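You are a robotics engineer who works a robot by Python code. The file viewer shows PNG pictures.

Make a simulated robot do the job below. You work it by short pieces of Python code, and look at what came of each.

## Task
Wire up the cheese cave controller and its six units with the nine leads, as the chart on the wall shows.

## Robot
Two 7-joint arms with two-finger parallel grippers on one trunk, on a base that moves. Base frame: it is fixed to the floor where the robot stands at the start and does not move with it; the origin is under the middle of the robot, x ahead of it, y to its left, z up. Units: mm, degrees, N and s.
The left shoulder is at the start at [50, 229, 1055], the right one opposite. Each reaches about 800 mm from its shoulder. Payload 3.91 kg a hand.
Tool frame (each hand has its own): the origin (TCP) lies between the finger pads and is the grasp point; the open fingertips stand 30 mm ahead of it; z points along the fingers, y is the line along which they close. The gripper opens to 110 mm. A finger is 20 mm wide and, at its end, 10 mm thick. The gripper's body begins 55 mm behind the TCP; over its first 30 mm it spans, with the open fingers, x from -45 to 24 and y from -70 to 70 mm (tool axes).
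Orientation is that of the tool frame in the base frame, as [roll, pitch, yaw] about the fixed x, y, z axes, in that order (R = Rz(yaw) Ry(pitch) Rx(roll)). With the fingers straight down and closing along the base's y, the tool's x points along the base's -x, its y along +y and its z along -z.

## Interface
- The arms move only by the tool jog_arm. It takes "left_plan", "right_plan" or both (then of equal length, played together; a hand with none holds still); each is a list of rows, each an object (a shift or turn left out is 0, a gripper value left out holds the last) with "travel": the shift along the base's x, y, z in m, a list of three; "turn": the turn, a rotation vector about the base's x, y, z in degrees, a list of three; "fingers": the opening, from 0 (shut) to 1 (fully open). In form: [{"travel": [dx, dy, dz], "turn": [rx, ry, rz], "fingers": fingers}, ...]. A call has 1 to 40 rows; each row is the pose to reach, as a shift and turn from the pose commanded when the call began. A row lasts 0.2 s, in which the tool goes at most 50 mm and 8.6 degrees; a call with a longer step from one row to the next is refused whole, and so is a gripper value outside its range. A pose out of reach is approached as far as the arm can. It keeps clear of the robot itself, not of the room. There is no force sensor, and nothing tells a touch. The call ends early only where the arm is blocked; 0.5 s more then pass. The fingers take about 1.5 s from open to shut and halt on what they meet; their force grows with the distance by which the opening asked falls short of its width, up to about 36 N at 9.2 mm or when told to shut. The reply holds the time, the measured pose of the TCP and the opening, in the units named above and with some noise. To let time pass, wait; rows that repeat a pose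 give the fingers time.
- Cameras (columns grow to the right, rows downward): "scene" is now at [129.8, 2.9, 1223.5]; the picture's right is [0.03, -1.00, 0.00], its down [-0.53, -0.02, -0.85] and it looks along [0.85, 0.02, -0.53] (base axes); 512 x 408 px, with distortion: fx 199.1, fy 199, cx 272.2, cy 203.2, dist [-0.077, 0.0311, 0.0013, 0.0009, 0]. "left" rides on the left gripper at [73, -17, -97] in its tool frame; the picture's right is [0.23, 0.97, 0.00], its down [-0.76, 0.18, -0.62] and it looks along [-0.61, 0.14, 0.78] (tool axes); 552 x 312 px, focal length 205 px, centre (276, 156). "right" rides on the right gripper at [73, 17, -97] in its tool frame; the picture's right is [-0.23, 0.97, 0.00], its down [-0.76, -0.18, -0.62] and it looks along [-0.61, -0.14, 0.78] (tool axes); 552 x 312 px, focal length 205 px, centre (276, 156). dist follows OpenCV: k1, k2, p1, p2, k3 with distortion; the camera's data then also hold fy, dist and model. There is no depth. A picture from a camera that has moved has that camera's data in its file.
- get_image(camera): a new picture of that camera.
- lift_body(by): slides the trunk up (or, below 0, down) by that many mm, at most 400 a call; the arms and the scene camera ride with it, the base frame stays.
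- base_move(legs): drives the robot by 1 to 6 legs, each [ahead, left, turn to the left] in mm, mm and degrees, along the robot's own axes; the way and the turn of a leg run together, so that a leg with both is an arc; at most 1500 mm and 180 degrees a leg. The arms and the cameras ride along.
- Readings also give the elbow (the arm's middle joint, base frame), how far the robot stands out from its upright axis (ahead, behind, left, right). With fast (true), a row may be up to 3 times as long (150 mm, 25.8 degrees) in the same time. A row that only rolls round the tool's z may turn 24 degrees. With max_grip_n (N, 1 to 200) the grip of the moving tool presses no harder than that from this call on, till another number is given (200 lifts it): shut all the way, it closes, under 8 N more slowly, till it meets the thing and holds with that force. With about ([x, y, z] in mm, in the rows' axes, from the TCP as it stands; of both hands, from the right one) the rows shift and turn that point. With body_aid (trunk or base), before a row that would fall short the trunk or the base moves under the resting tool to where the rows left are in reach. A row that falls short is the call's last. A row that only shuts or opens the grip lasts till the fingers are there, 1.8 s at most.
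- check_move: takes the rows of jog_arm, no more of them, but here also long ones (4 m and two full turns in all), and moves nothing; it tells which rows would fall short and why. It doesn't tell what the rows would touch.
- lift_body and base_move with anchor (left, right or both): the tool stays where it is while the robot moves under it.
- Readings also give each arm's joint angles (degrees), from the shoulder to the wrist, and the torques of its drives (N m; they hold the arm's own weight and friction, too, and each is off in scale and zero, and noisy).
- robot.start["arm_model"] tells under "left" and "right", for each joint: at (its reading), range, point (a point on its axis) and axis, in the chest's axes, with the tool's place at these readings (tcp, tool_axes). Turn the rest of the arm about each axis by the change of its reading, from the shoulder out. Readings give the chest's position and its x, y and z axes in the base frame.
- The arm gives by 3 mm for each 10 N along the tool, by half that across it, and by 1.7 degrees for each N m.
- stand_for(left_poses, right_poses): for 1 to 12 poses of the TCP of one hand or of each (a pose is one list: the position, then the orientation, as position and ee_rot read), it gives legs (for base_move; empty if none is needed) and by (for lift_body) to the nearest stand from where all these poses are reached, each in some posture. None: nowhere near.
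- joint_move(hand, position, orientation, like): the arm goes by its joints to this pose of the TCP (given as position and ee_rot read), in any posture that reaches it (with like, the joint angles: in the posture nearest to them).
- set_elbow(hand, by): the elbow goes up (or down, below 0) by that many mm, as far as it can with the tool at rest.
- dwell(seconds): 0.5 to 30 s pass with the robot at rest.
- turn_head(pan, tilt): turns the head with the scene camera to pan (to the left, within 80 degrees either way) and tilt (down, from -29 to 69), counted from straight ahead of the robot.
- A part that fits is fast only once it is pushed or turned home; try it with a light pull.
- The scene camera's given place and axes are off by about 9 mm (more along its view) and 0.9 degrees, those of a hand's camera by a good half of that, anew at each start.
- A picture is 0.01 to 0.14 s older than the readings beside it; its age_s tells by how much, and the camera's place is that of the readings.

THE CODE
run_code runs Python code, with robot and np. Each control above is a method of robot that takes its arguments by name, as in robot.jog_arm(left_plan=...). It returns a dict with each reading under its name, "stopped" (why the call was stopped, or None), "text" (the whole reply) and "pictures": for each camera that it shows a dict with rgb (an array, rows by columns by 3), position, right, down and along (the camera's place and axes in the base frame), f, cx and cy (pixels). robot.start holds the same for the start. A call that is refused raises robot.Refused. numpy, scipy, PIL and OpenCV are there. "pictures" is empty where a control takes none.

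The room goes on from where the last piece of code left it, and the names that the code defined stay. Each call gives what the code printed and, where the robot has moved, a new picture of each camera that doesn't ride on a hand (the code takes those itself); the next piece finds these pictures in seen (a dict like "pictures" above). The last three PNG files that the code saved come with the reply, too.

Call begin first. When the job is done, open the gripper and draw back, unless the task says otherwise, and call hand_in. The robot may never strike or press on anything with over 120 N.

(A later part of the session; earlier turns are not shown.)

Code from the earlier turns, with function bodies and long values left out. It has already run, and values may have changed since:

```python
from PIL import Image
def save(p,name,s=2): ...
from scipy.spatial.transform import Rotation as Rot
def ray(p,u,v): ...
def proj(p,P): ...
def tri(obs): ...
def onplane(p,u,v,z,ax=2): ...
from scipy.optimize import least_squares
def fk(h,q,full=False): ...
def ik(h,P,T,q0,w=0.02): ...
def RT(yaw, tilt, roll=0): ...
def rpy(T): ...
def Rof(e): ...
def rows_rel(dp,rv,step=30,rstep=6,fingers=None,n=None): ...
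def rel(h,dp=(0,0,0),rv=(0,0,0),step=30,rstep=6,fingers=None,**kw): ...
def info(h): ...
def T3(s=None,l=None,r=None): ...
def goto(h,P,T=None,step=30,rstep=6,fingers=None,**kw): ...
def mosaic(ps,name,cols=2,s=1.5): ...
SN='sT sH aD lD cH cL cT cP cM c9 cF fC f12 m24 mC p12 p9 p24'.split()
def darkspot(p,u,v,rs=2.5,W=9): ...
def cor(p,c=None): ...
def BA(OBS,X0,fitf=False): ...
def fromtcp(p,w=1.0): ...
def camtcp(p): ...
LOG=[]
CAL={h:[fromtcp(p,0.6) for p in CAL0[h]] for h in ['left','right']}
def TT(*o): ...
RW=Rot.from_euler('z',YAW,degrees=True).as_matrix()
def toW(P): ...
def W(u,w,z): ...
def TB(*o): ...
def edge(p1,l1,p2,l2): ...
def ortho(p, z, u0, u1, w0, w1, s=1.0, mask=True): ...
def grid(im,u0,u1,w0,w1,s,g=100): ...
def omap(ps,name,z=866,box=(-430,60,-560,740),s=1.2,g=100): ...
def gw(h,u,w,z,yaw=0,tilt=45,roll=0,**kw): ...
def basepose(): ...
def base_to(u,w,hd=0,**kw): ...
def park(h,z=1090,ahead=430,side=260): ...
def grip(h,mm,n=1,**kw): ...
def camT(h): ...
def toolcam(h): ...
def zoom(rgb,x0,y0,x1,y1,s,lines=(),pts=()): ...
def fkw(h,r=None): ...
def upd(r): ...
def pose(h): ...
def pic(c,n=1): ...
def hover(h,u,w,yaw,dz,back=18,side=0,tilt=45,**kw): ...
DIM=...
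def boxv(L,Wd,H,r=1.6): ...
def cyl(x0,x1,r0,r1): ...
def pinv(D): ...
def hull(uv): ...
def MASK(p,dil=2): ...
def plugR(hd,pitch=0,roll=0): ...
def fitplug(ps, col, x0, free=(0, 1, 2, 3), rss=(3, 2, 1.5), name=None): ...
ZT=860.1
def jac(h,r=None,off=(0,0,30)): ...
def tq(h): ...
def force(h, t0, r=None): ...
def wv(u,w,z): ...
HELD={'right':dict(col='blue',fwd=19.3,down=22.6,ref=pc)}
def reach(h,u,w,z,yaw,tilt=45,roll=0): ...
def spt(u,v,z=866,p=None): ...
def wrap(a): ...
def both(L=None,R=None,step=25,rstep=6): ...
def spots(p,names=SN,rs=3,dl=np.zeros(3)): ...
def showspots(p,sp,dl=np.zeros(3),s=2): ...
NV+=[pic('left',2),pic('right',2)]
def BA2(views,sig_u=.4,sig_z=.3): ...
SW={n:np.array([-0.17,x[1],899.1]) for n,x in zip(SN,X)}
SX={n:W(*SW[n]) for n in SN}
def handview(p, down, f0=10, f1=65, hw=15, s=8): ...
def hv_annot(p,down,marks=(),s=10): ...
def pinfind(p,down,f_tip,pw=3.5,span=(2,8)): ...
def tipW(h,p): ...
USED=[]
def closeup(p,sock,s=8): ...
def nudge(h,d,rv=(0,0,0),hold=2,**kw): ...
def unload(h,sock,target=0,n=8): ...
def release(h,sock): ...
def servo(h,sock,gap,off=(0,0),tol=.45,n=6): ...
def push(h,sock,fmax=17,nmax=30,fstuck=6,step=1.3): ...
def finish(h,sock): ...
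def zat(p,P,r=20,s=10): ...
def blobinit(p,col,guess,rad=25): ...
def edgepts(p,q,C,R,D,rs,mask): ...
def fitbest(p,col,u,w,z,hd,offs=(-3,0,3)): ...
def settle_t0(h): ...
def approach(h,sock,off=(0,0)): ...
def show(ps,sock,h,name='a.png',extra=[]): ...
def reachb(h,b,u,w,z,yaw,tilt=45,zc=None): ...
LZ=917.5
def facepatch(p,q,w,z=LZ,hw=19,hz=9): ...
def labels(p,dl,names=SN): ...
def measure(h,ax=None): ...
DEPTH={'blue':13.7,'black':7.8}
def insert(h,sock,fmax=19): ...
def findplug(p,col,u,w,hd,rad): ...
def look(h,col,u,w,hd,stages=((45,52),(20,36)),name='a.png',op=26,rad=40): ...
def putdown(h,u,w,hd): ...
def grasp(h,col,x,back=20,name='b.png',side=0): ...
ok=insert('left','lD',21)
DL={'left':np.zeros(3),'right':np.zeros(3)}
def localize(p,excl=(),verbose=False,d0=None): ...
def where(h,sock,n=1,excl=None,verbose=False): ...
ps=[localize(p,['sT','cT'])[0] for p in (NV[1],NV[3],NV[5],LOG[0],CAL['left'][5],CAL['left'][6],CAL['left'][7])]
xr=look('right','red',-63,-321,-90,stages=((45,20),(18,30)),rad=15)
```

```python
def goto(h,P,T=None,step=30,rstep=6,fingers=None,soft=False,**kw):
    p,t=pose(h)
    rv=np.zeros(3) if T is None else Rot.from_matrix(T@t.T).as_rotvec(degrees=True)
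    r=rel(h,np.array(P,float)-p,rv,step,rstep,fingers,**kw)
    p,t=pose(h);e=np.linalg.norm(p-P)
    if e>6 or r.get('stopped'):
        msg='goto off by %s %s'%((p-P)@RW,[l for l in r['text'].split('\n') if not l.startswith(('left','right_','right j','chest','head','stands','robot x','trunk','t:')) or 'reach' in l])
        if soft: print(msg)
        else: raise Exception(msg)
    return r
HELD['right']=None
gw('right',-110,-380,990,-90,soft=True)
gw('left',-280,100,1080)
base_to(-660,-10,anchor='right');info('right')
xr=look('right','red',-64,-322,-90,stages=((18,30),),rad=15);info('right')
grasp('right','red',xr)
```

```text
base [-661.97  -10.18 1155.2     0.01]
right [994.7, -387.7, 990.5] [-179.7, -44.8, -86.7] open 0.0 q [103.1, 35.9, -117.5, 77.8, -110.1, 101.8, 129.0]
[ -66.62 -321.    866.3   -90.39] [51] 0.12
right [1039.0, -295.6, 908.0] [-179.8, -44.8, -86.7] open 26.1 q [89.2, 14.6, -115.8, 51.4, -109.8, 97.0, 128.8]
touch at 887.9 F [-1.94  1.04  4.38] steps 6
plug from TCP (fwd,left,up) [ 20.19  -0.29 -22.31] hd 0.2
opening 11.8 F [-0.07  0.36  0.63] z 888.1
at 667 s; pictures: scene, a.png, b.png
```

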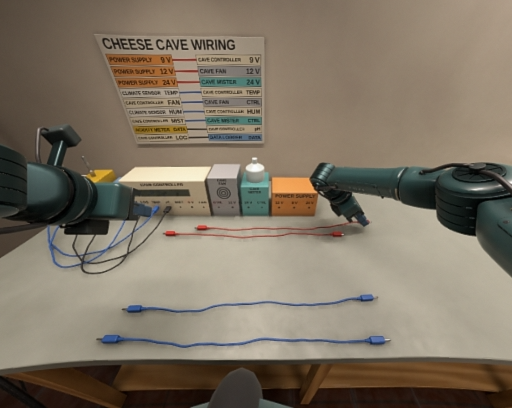

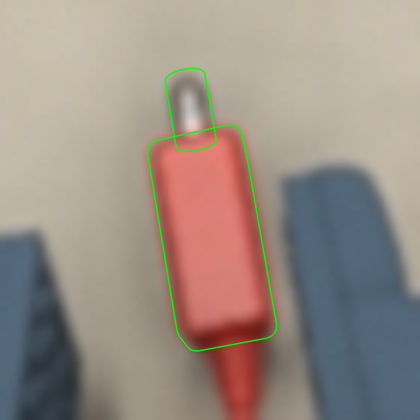

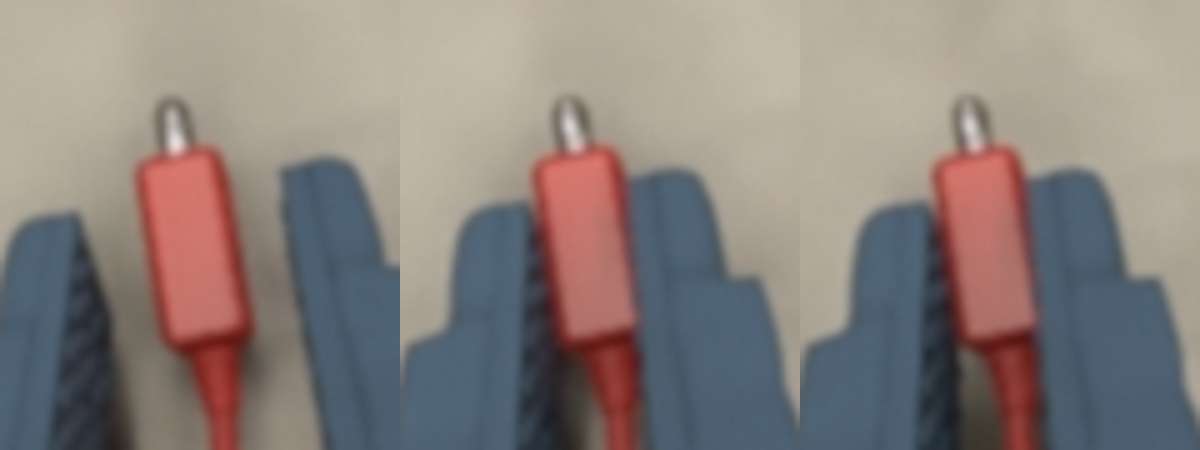

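```python
gw('right',-60,-440,913,-90,step=20)
base_to(-678,-50,anchor='right')
base_to(-678,-480);P=toW(pose('right')[0]);print(P)
putdown('right',-100,-900,-100)
gw('right',-200,-760,1060,0)
S=pic('scene',2);omap([S],'a.png',box=(-430,260,-1100,300),s=1.1)
```

```text
base [-676.41  -46.43 1154.9     0.01]
base [-680.26 -483.77 1155.3    -0.26]
[ -64.78 -876.81  911.74]
at 683 s; pictures: scene, a.png
```

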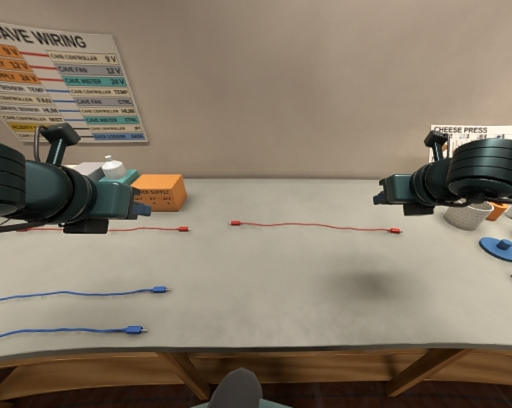

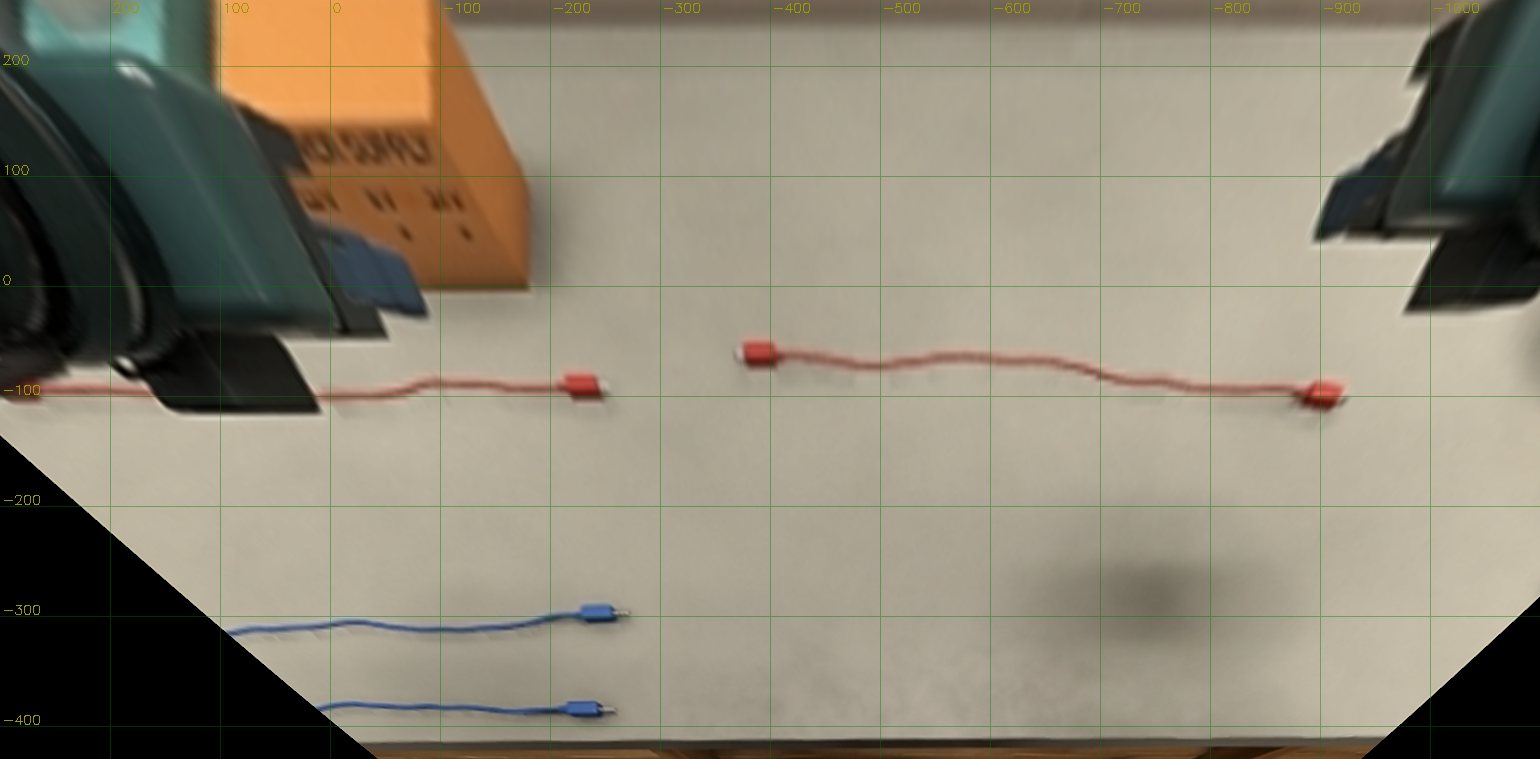

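```python
base_to(-685,-100);base_to(-665,25)
gw('right',-160,-230,1040,-90)
xr=look('right','red',-90,-230,-90,stages=((45,45),(18,32)),rad=15);info('right')
grasp('right','red',xr,name='a.png')
gw('right',-110,-205,935,-40,step=15)
gw('left',-160,230,1040,90)
xl=look('left','red',-92.5,281,90,stages=((45,45),(18,32)),name='c.png');info('left')
grasp('left','red',xl)
```

```text
base [-687.5  -104.04 1153.5     0.19]
base [-665.94   21.84 1153.6     0.  ]
[ -91.44 -231.78  866.3   -90.21] [43] 0.13
[ -91.76 -231.54  866.3   -90.14] [52] 0.08
right [1002.7, -206.5, 909.6] [-179.7, -44.7, -87.1] open 25.0 q [94.8, 9.0, -124.9, 58.2, -97.6, 96.9, 138.2]
touch at 888.9 F [0.09 0.08 2.63] steps 5
plug from TCP (fwd,left,up) [ 19.79   0.38 -21.4 ] hd 0.1
opening 11.8 F [-0.11  0.59  0.83] z 888.4
[-92.07 269.85 866.3   88.08] [43] 0.06
[-92.34 269.5  866.3   88.11] [55] 0.1
left [973.5, 231.7, 908.7] [180.0, -44.7, 91.8] open 24.8 q [95.8, 7.6, -127.1, 59.4, -96.2, 95.3, 138.2]
touch at 887.8 F [-0.77  0.84  1.73] steps 6
plug from TCP (fwd,left,up) [ 19.76  -0.49 -21.51] hd -0.0
opening 11.8 F [-0.29  0.03 -0.22] z 887.1
at 718 s; pictures: scene, a.png, c.png, b.png
```

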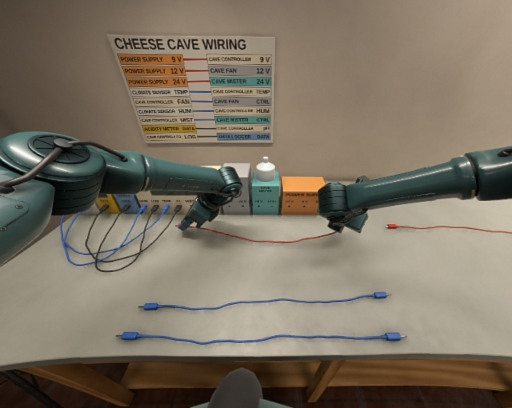

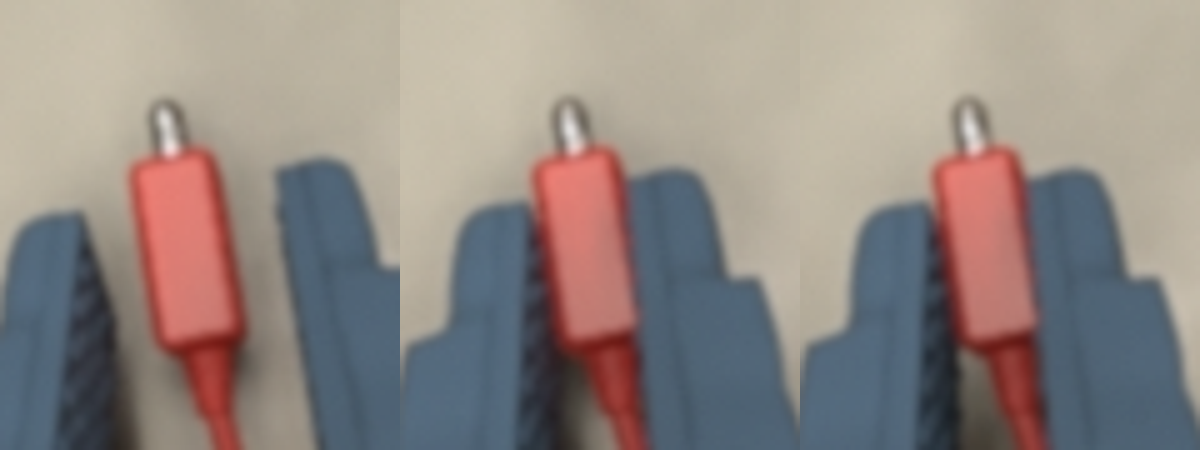

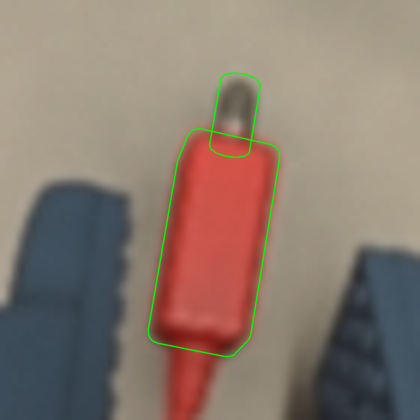

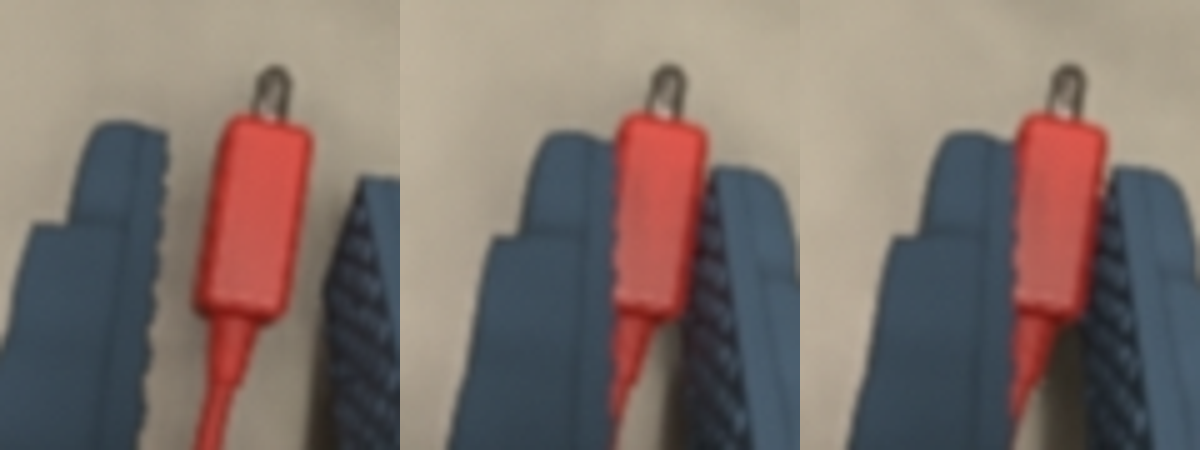

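```python
for h in('left','right'): HELD[h]['down']=max(HELD[h]['down'],22.0)
both((-140,220,970,45),(-140,-160,970,-15))
both((-140,225,980),(-140,-106,980))
base_to(-690,64,anchor='both')
both((-92,233.7,948),(-92,-106,948))
mosaic([measure('left'),measure('right')],'a.png',2,1.2)
ok=insert('right','p9',21)
```

```text
base [-689.92   62.25 1151.3     0.01]
left fwd 19.8 tip [ 43.56   0.38 -23.2 ] width 5.375
right fwd 19.8 tip [ 43.69  -0.19 -22.8 ] width 5.5
servo p9 err [0.51 0.75 0.01] moves 2
servo p9 err [-0.23  0.21  0.19] moves 3
[[ -1.4  -0.2   0.1  -0.1  -0.1   0.3]
 [ -0.4  -0.1   0.3   0.2   0.   -0. ]
 [  0.8   0.1   0.1  -1.    0.2  -0.1]
 [  1.4   0.    0.2  -2.4   0.1  -0.2]
 [  2.3   0.    0.1  -3.    0.   -0.6]
 [  2.7   0.    0.1  -4.4   0.1   0.1]
 [  3.5   0.1   0.2  -5.8  -0.3   0.3]
 [  4.1   0.    0.1  -7.9  -0.4   0.7]
 [  4.6   0.1   0.3  -8.9  -0.4   0.3]
 [  4.9   0.    0.1 -10.2  -0.6   0.6]
 [  5.7   0.1   0.3 -12.4   0.1   0.7]
 [  7.9   0.    0.2 -11.   -1.1   1.5]
 [  9.    0.    0.2  -9.9  -1.    0.9]
 [  9.7   0.    0.1 -12.3  -0.1   0.6]
 [  9.7  -0.    0.1 -14.4  -0.1   0.8]
 [  9.6   0.    0.1 -16.6  -0.3   0.8]
 [  9.7   0.    0.1 -19.   -0.6   1.1]
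 [  9.7   0.    0.1 -21.7  -0.7   1.6]]
p9 NOT finished
at 743 s; pictures: scene, a.png, right.png
```

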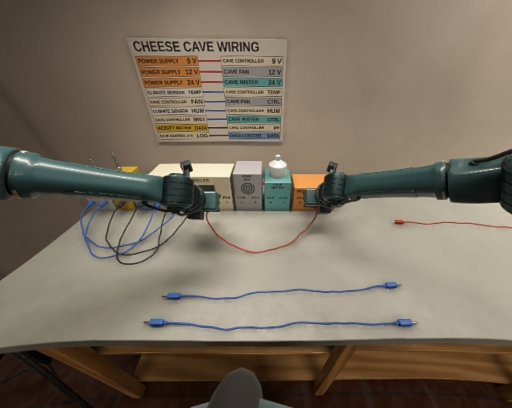

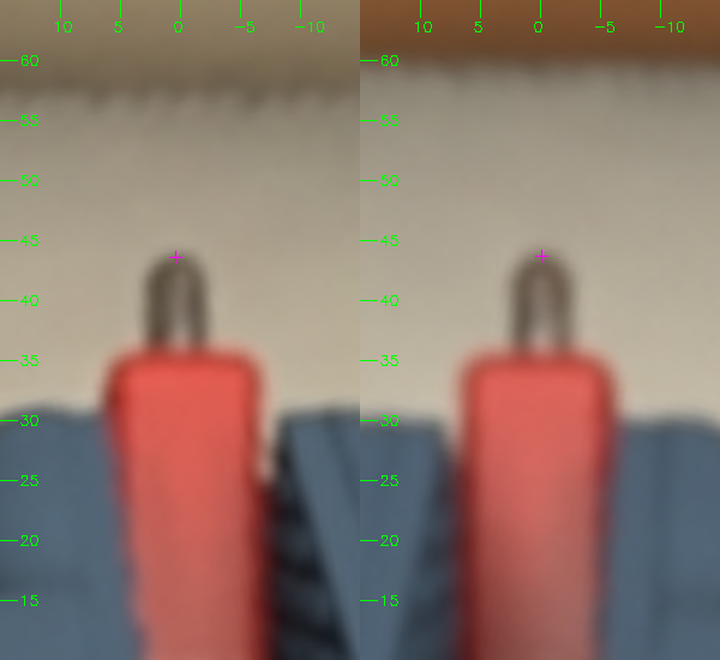

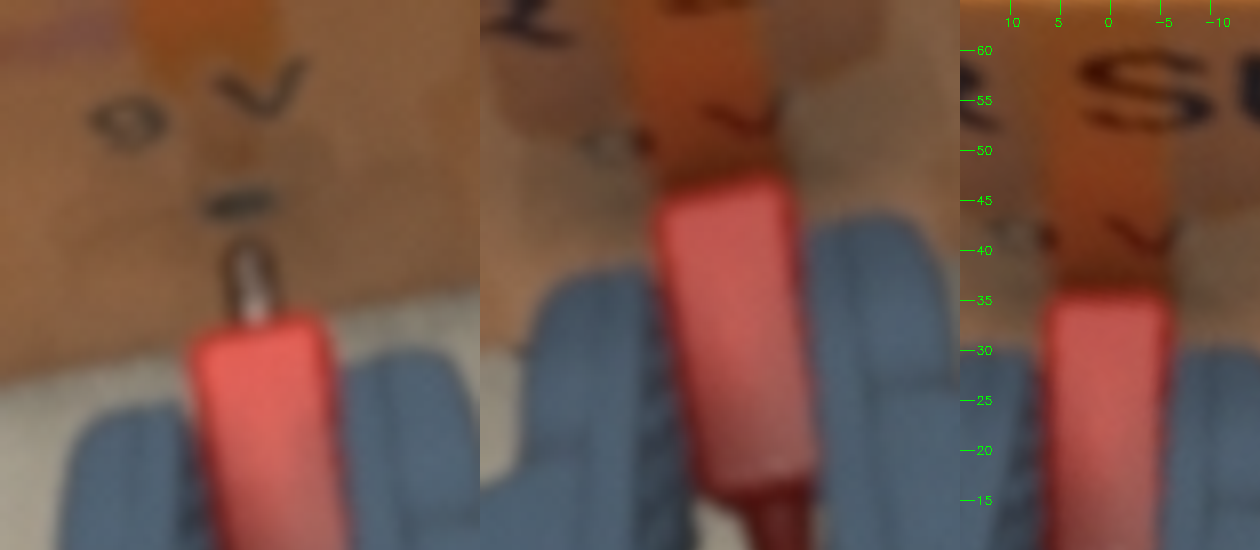

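```python
DEPTH['red']=9.6
pr=finish('right','p9');gw('right',-110,-150,1020)
ok=insert('left','c9',21)
if ok: gw('left',-70,240,1010);both((-220,300,1080),(-220,-170,1080))
```

```text
target 0 F [-0.39  0.48  0.31] e [ 9.68 -0.03  0.17]
target 2.5 F [ 3.12 -1.6   1.1 ] e [9.66 0.01 0.25]
target 0 F [ 0.37 -0.14  0.23] e [ 9.7  -0.    0.07]
servo c9 err [ 0.3  -0.29  0.29] moves 1
servo c9 err [-0.18 -0.38  0.32] moves 1
[[ -2.3  -0.1  -0.8   0.1   0.3   0.2]
 [ -0.   -0.    0.3   1.1   0.4  -0.1]
 [ -0.2  -0.2   0.1   0.1   0.1   0.1]
 [  1.2   0.2  -0.2  -2.   -1.4  -0.1]
 [  1.7   0.2  -0.2  -3.1  -0.3   0.3]
 [  2.5   0.2  -0.2  -3.9  -0.2   0.4]
 [  3.    0.2  -0.3  -4.7  -0.1   0.2]
 [  3.8   0.2  -0.3  -8.    0.2   2. ]
 [  4.3   0.2  -0.3 -10.    0.4   2.1]
 [  4.9   0.2  -0.3 -12.2   1.    2.9]
 [  5.3   0.2  -0.2 -14.    1.4   2.1]
 [  5.5   0.2  -0.2 -15.3   1.9   2.6]
 [  8.    0.2  -0.3 -13.5   2.    2.4]
 [  9.5   0.2  -0.3 -13.8   1.4   1.4]
 [  9.7   0.2  -0.2 -15.9   0.3   1.3]
 [  9.7   0.2  -0.3 -18.6   0.1   1.8]
 [  9.7   0.1  -0.3 -21.3   0.8   2.6]]
target 0 F [-0.27  0.19  0.97] e [ 9.72  0.24 -0.21]
target 2.5 F [ 2.53  0.04 -0.03] e [ 9.69  0.19 -0.18]
target 0 F [ 2.79  0.36 -0.27] e [ 9.64  0.15 -0.16]
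c9 seated
at 787 s; pictures: scene, left.png
```

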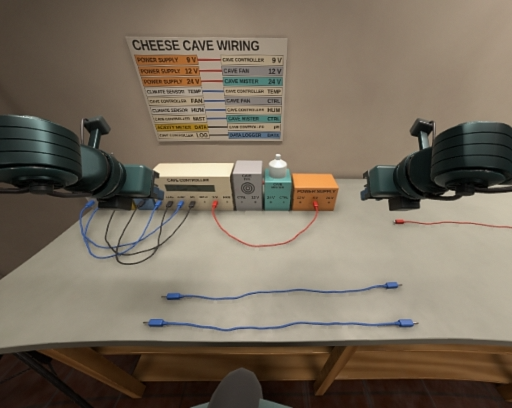

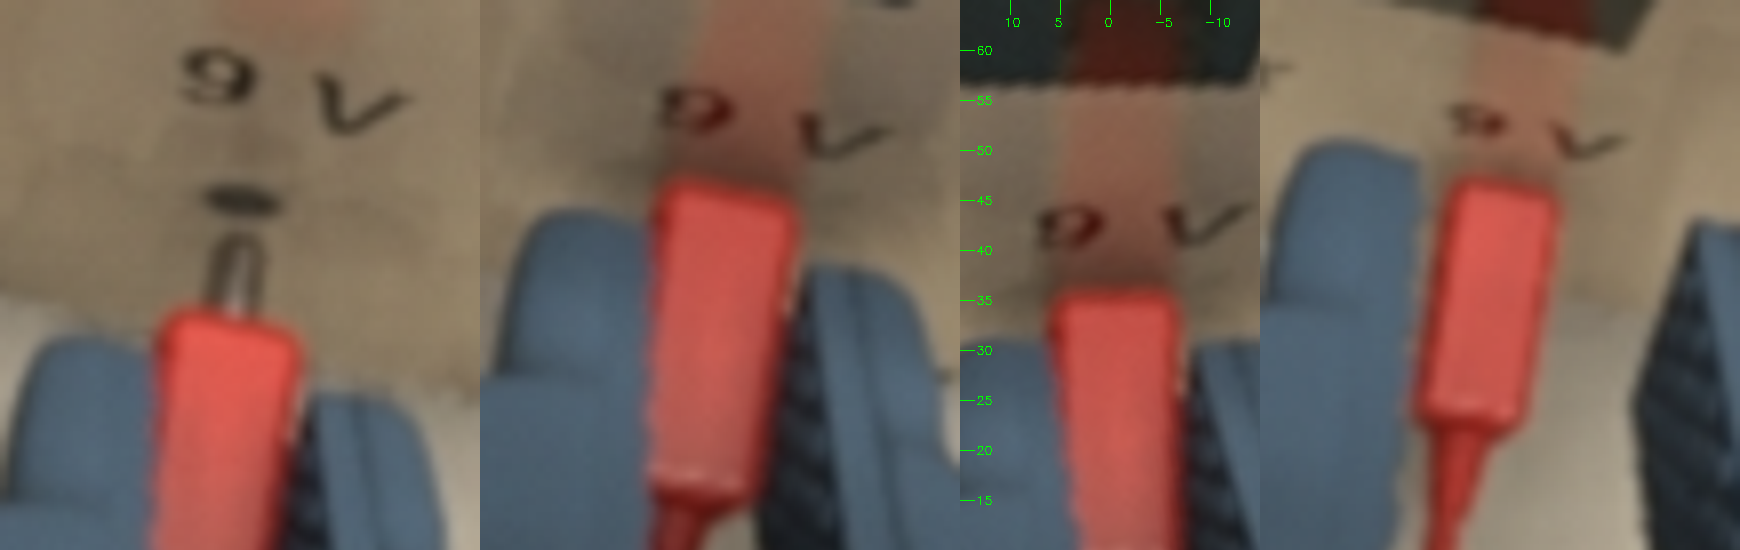

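```python
base_to(-800,10)
hover('right',-296,-243,-90,130,50)
xr=look('right','blue',-296,-243,-90,rad=15);info('right')
grasp('right','blue',xr,name='a.png')
gw('right',-280,-210,935,-40,step=15)
hover('left',-324,267,90,130,50)
xl=look('left','blue',-324,267,90,name='c.png');info('left')
grasp('left','blue',xl)
```

```text
base [-799.56   11.63 1154.4     0.  ]
[-297.5  -246.55  865.8   -87.72] [43] 0.18
[-297.85 -245.81  865.8   -87.26] [51] 0.16
right [797.9, -227.2, 908.6] [179.9, -45.0, -83.9] open 25.6 q [100.6, 15.8, -127.0, 83.7, -96.4, 97.5, 152.4]
touch at 888.2 F [0.04 0.   2.87] steps 4
plug from TCP (fwd,left,up) [ 20.56   0.42 -22.76] hd 0.0
opening 10.9 F [ 0.18 -0.11  0.14] z 888.6
[-323.53  265.45  865.8    93.56] [47] 0.13
[-323.8   265.21  865.8    93.49] [54] 0.16
left [746.5, 206.8, 908.7] [-179.9, -44.8, 97.0] open 25.9 q [101.4, 16.1, -127.8, 86.4, -91.8, 98.7, 159.2]
touch at 888.6 F [-0.42 -0.28  1.76] steps 5
plug from TCP (fwd,left,up) [ 21.34   1.05 -22.33] hd 0.4
opening 11.1 F [-0.03 -0.85  0.6 ] z 888.5
at 817 s; pictures: scene, a.png, c.png, b.png
```

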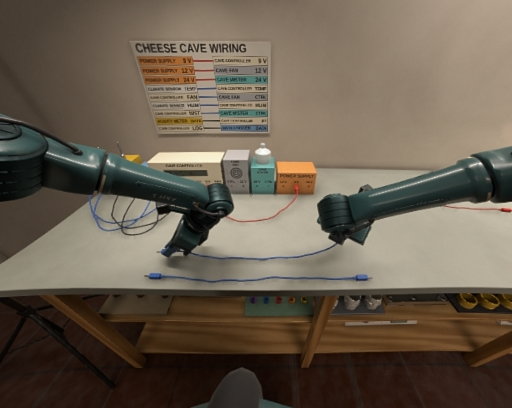

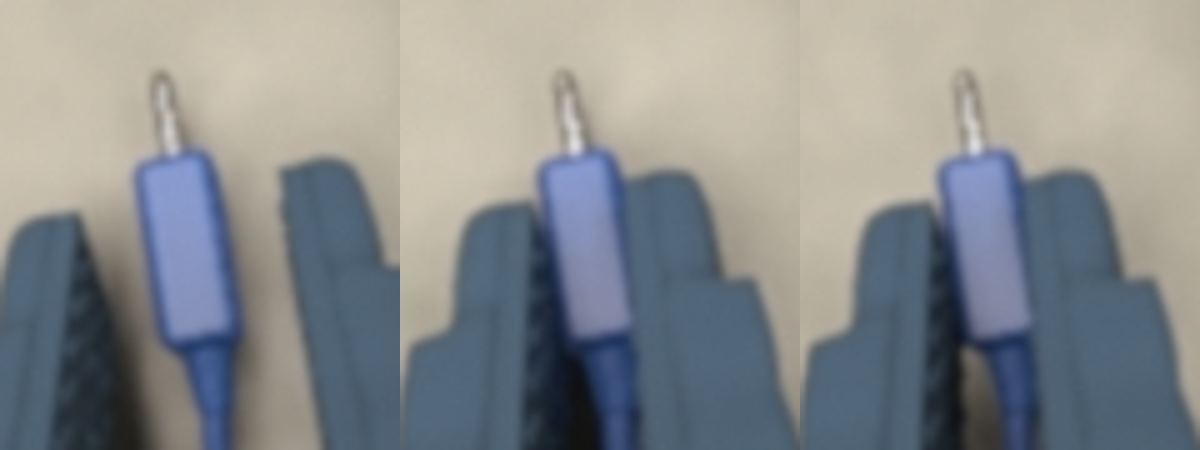

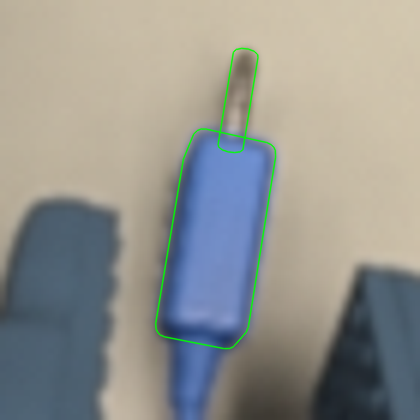

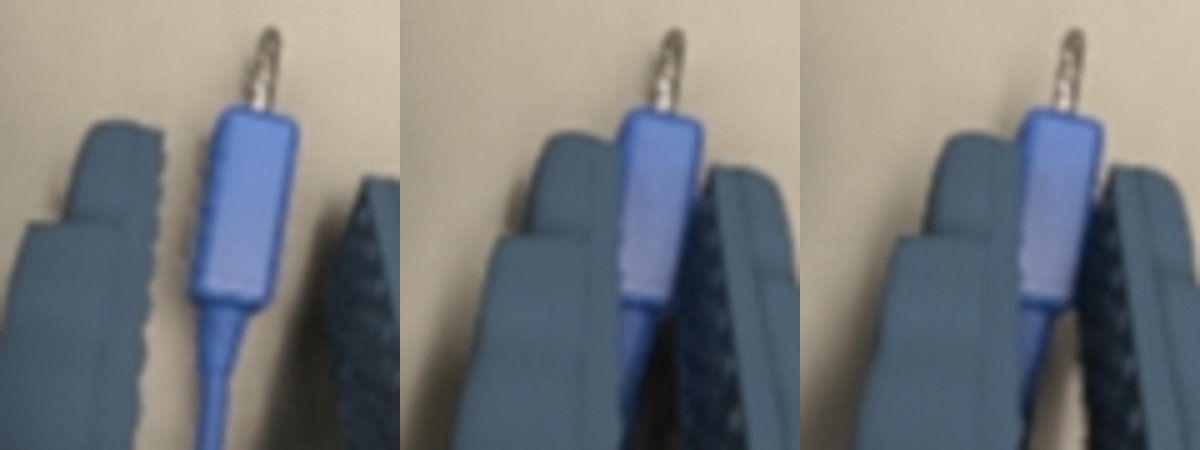

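```python
both((-290,190,1000,45),(-290,-170,1000,-15))
both((-300,150,1100),(-300,-130,1100))
base_to(-690,137)
both((-140,273,1010),(-140,1,1010))
both((-97,272.9,950),(-97,0.9,950))
mosaic([measure('left'),measure('right')],'a.png',2,1.0)
assert all(abs(HELD[h]['tip'][1])<.9 for h in HELD)
ok=insert('right','mC',21)
if ok:
    gw('right',-100,-30,1020);ok=insert('left','cM',21)
if ok: gw('left',-70,275,1010);both((-220,350,1080),(-220,-100,1080))
```

```text
base [-688.41  136.1  1155.3     0.01]
left fwd 21.3 tip [ 49.19   0.25 -23.53] width 3.625
right fwd 20.6 tip [ 48.06  -0.12 -23.61] width 3.625
servo mC err [0.48 0.34 0.78] moves 1
servo mC err [0.55 0.23 0.02] moves 3
[[ -1.4  -1.   -0.1  -0.1  -0.1   0.3]
 [ -0.4  -0.   -0.1   0.4  -0.1  -0.1]
 [  0.8  -0.1  -0.2  -1.   -0.3   0.8]
 [  2.   -0.1  -0.2  -0.4  -0.2   0.4]
 [  2.6   0.1  -0.3  -1.2   0.    0.5]
 [  3.5   0.2  -0.2  -2.7  -0.2   0.5]
 [  4.2   0.1  -0.2  -2.6   1.2   0.1]
 [  4.5   0.1   0.   -4.6   0.2   1. ]
 [  6.6   0.1  -0.2  -5.1  -0.    2. ]
 [  7.3   0.1  -0.1  -4.    0.2   0.9]
 [  7.9   0.2  -0.1  -5.9  -0.1  -0.3]
 [  8.2   0.1  -0.1  -6.8   0.6   1. ]
 [  8.6   0.1  -0.1  -8.5  -0.4   0. ]
 [  9.2   0.2  -0.2 -10.5  -0.8   0.3]
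 [ 10.    0.2  -0.2 -13.9  -0.3   2.5]
 [ 13.2   0.2  -0.2 -10.4  -1.    1.9]
 [ 13.9   0.2  -0.2 -11.4  -0.2   0.7]
 [ 13.9   0.1  -0.2 -11.2  -0.9  -0.3]
 [ 13.9   0.2  -0.2 -14.3  -0.5   0.3]
 [ 13.9   0.2  -0.2 -16.8  -0.7   0.5]
 [ 13.8   0.2  -0.2 -19.1  -1.    0.7]
 [ 13.9   0.2  -0.2 -21.2  -0.9   0.8]]
target 0 F [-0.45  0.36  0.13] e [13.88  0.09 -0.23]
target 2.5 F [1.9  0.12 0.73] e [13.91  0.09 -0.12]
target 0 F [ 0.6  -0.04  0.13] e [13.89  0.09 -0.17]
mC seated
servo cM err [ 0.35  0.63 -0.47] moves 3
servo cM err [ 0.55 -0.27  0.15] moves 3
[[ -1.2  -0.3   0.1  -1.3   0.2   1. ]
 [ -0.2  -0.4   0.1  -0.2   0.1  -0.1]
 [  1.7   0.7  -0.    1.3   0.1  -1.2]
 [  2.4   0.2  -0.4  -1.6  -0.6   0.3]
 [  3.    0.2  -0.4  -1.1  -0.6  -0.4]
 [  3.7   0.2  -0.4  -4.1   0.3   0.9]
 [  4.3   0.2  -0.4  -4.8   0.4   0.6]
 [  5.    0.2  -0.4  -6.3   0.6   1.3]
 [  7.1   0.2  -0.4  -4.   -0.4  -0.9]
 [  8.    0.2  -0.4  -7.4   0.2   1.3]
 [  8.5   0.2  -0.4  -9.6   0.6   2.2]
 [  8.6   0.2  -0.4  -9.   -0.6   0.1]
 [  9.2   0.3  -0.4 -13.    1.1   2.4]
 [  9.7   0.2  -0.4 -14.2   2.    2. ]
 [ 11.7   0.2  -0.3 -12.6   1.3   1.3]
 [ 12.7   0.3  -0.4 -13.6   1.4   0.7]
 [ 13.6   0.3  -0.4 -14.2   1.5   1. ]
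 [ 14.2   0.2  -0.4 -14.8   0.4   0.5]
 [ 14.1   0.2  -0.4 -17.9   0.6   1.2]
 [ 14.3   0.3  -0.4 -21.9   1.1   2.9]]
target 0 F [ 1.78 -0.64 -0.25] e [14.25  0.23 -0.27]
target 2.5 F [2.29 0.17 0.16] e [14.24  0.25 -0.29]
target 0 F [-0.87  0.02  0.64] e [14.23  0.2  -0.28]
cM seated
at 891 s; pictures: scene, a.png, right.png, left.png
```

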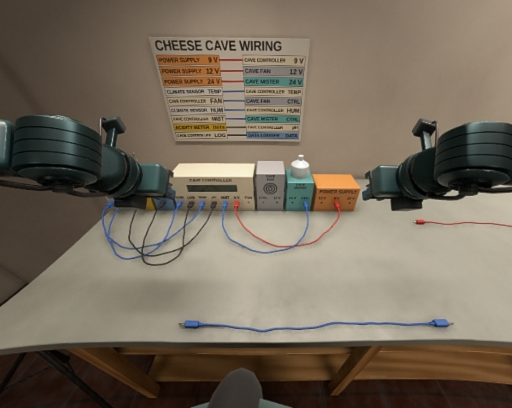

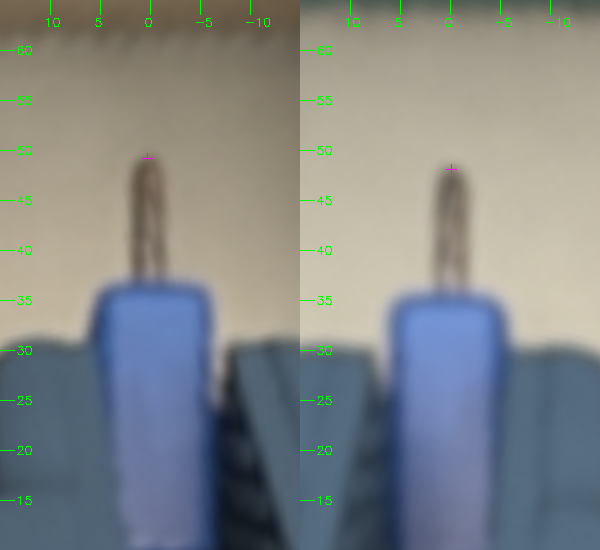

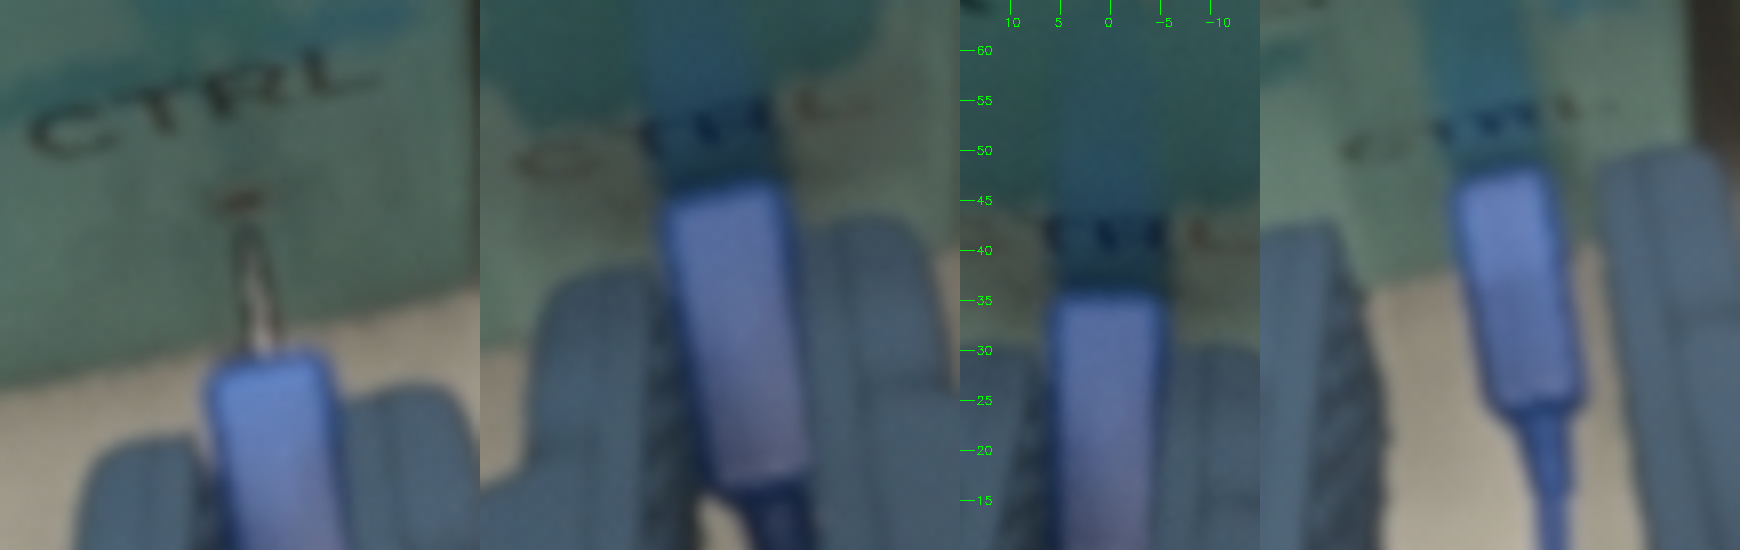

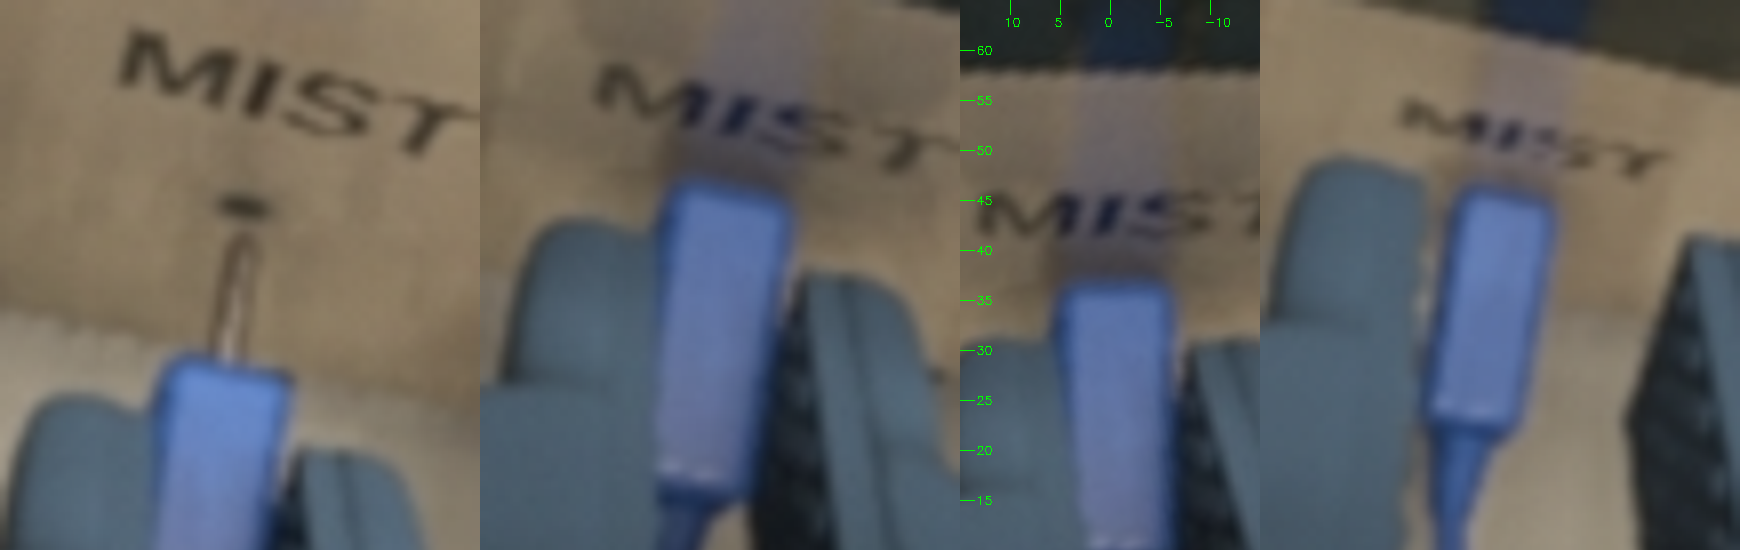

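```python
base_to(-860,25)
hover('right',-385,-230,-90,130,50)
xr=look('right','blue',-385,-230,-90,rad=15);info('right')
grasp('right','blue',xr,name='a.png')
gw('right',-335,-205,935,-45,step=15)
hover('left',-380,280,90,130,50)
xl=look('left','blue',-380,278,92,name='c.png');info('left')
grasp('left','blue',xl)
```

```text
base [-858.58   24.21 1154.7     0.  ]
numpy/_core/_methods.py:222: RuntimeWarning: Degrees of freedom <= 0 for slice
  ret = _var(a, axis=axis, dtype=dtype, out=out, ddof=ddof,
numpy/_core/_methods.py:180: RuntimeWarning: invalid value encountered in divide
  arrmean = um.true_divide(arrmean, div, out=arrmean,
numpy/_core/_methods.py:214: RuntimeWarning: invalid value encountered in scalar divide
  ret = ret.dtype.type(ret / rcount)
[-381.72 -231.99  865.8   -90.07] [44] 0.27
Traceback (most recent call last):
  File "code83", line 4, in <module>
    xr=look('right','blue',-385,-230,-90,rad=15);info('right')
  File "code68", line 17, in look
    if not ok: save(p,name);raise Exception('plug not found')
                            ^^^^^^^^^^^^^^^^^^^^^^^^^^^^^^^^^
Exception: plug not found
at 899 s; pictures: scene, a.png
```

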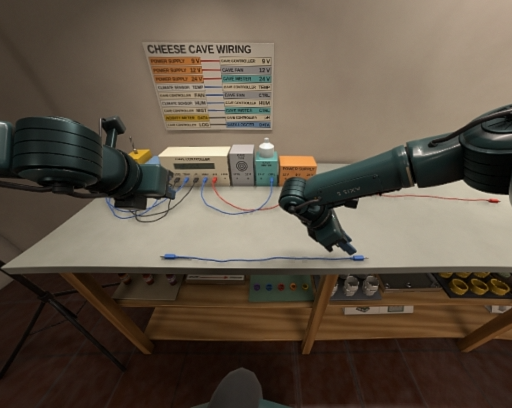

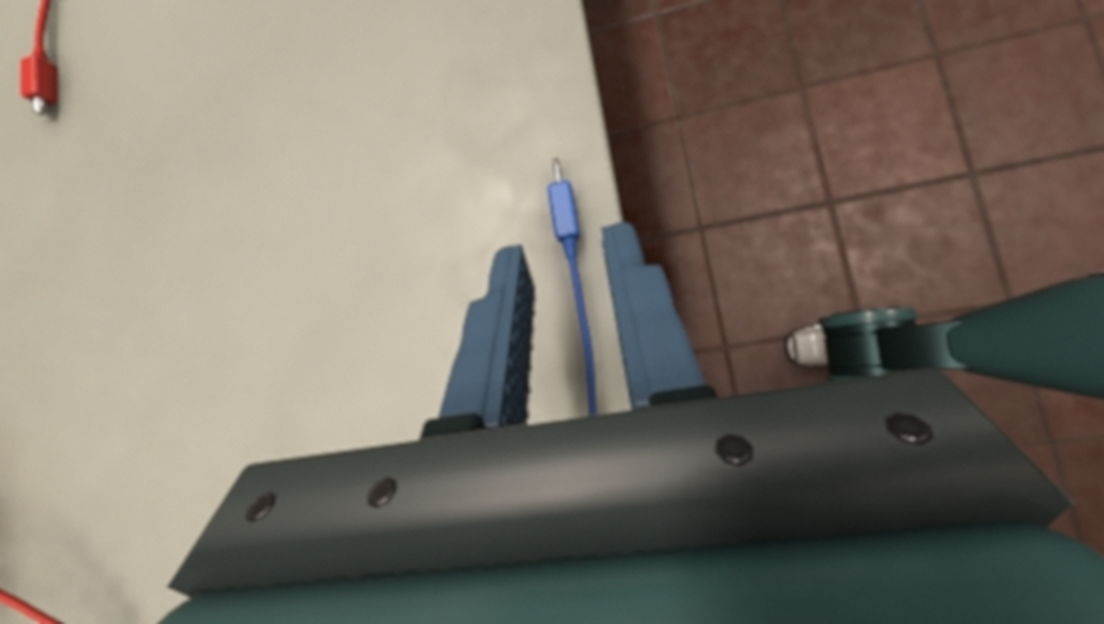

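```python
import warnings;warnings.filterwarnings('ignore')
def findplug(p,col,u,w,hd,rad):
    z=ZT+DIM[col]['H']/2+.4;c=[fitbest(p,col,u,w,z,hd,(-3,0,3))]
    good=lambda r:(r[1][0]>=34 and r[2]<.2) or (r[1][0]>=42 and r[2]<.3)
    if not good(c[0]) or rad>20:
        b=blobinit(p,col,(u,w,z),rad)
        if b is not None: c.append(fitbest(p,col,*b[0],z,hd+wrap(2*(b[1]-hd))/2))
    if not any(good(r) for r in c):
        a=np.radians(hd)
        for s in (-3,0,3): c.append(fitbest(p,col,u-s*np.sin(a),w+s*np.cos(a),z,hd,(-12,-8,-4,0,4,8,12)))
    r=max(c,key=lambda r:r[1][0]-60*np.nan_to_num(r[2],nan=9));return r,good(r)
xr=look('right','blue',-381.7,-232,-90,rad=15,stages=((20,36),));info('right')
```

```text
[-381.91 -231.93  865.8   -90.29] [41] 0.29
Traceback (most recent call last):
  File "code84", line 13, in <module>
    xr=look('right','blue',-381.7,-232,-90,rad=15,stages=((20,36),));info('right')
  File "code68", line 17, in look
    if not ok: save(p,name);raise Exception('plug not found')
                            ^^^^^^^^^^^^^^^^^^^^^^^^^^^^^^^^^
Exception: plug not found
at 899 s; pictures: scene, a.png
```

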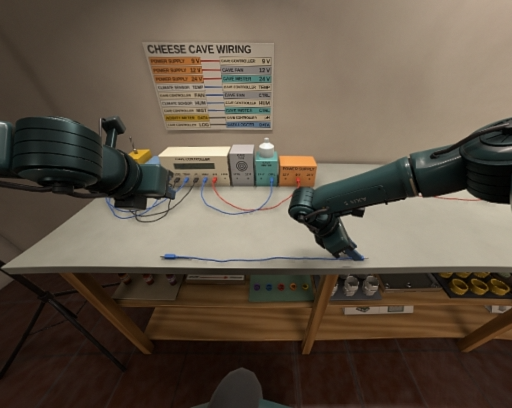

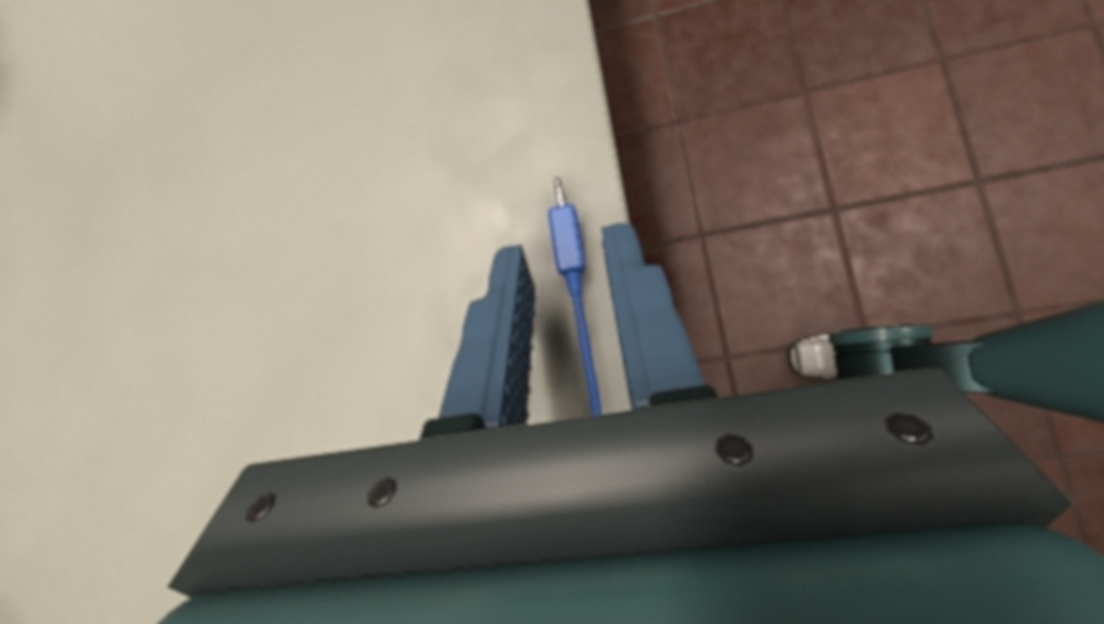

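```python
p=pic('right',4)
for r0 in (-15,15):
    print(fitplug([p],'blue',[-381.9,-231.9,866.5,-90.3,0,r0],free=(0,1,3,5),name='b.png'))
print(fitplug([p],'blue',[-381.9,-231.9,866,-90.3],free=(0,1,3,6,7)))
Image.fromarray(zat(p,W(-381.9,-231.9,866),35,10)).save('a.png')
```

```text
(array([-382.19, -231.59,  866.5 ,  -89.9 ,    0.  ,   -6.5 ,   27.  ,   11.6 ,   10.6 ]), [53], np.float64(0.27738788139999554))
(array([-381.98, -231.6 ,  866.5 ,  -89.05,    0.  ,   15.01,   27.  ,   11.6 ,   10.6 ]), [54], np.float64(0.289498830497713))
(array([-382.16, -231.2 ,  866.  ,  -89.85,    0.  ,    0.  ,   28.18,   12.22,   10.6 ]), [55], np.float64(0.3393544673133326))
at 899 s; pictures: b.png, a.png
```

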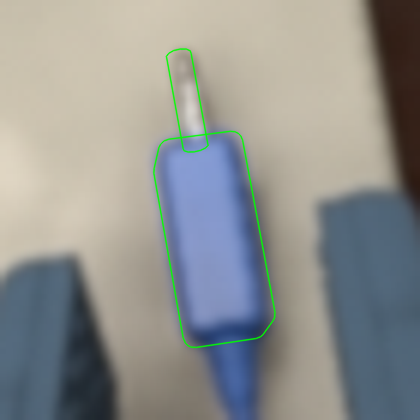

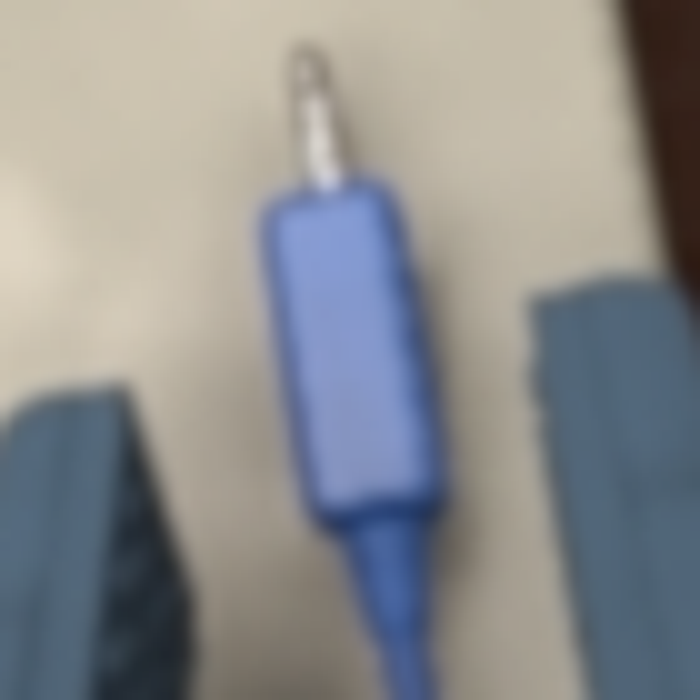

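```python
xr=np.array([-382.0,-231.7,866,-90])
grasp('right','blue',xr,name='a.png')
gw('right',-335,-205,935,-45,step=15)
hover('left',-380,280,90,130,50)
xl=look('left','blue',-380,278,92,name='c.png');info('left')
grasp('left','blue',xl)
```

```text
touch at 888.8 F [-0.04  0.29  2.47] steps 5
plug from TCP (fwd,left,up) [ 20.28   0.41 -22.79] hd -0.6
opening 10.7 F [0.   0.24 0.31] z 889.2
[-381.83  273.33  865.8    90.61] [45] 0.21
[-381.86  272.56  865.8    90.97] [53] 0.26
left [689.0, 211.4, 911.2] [179.9, -44.9, 94.4] open 25.9 q [100.9, 15.9, -126.8, 86.8, -93.8, 98.8, 157.9]
touch at 887.6 F [-0.3  -1.12  3.29] steps 7
plug from TCP (fwd,left,up) [ 21.27   0.87 -22.62] hd -7.0
opening 10.7 F [0.26 0.47 0.14] z 888.0
at 923 s; pictures: scene, a.png, c.png, b.png
```

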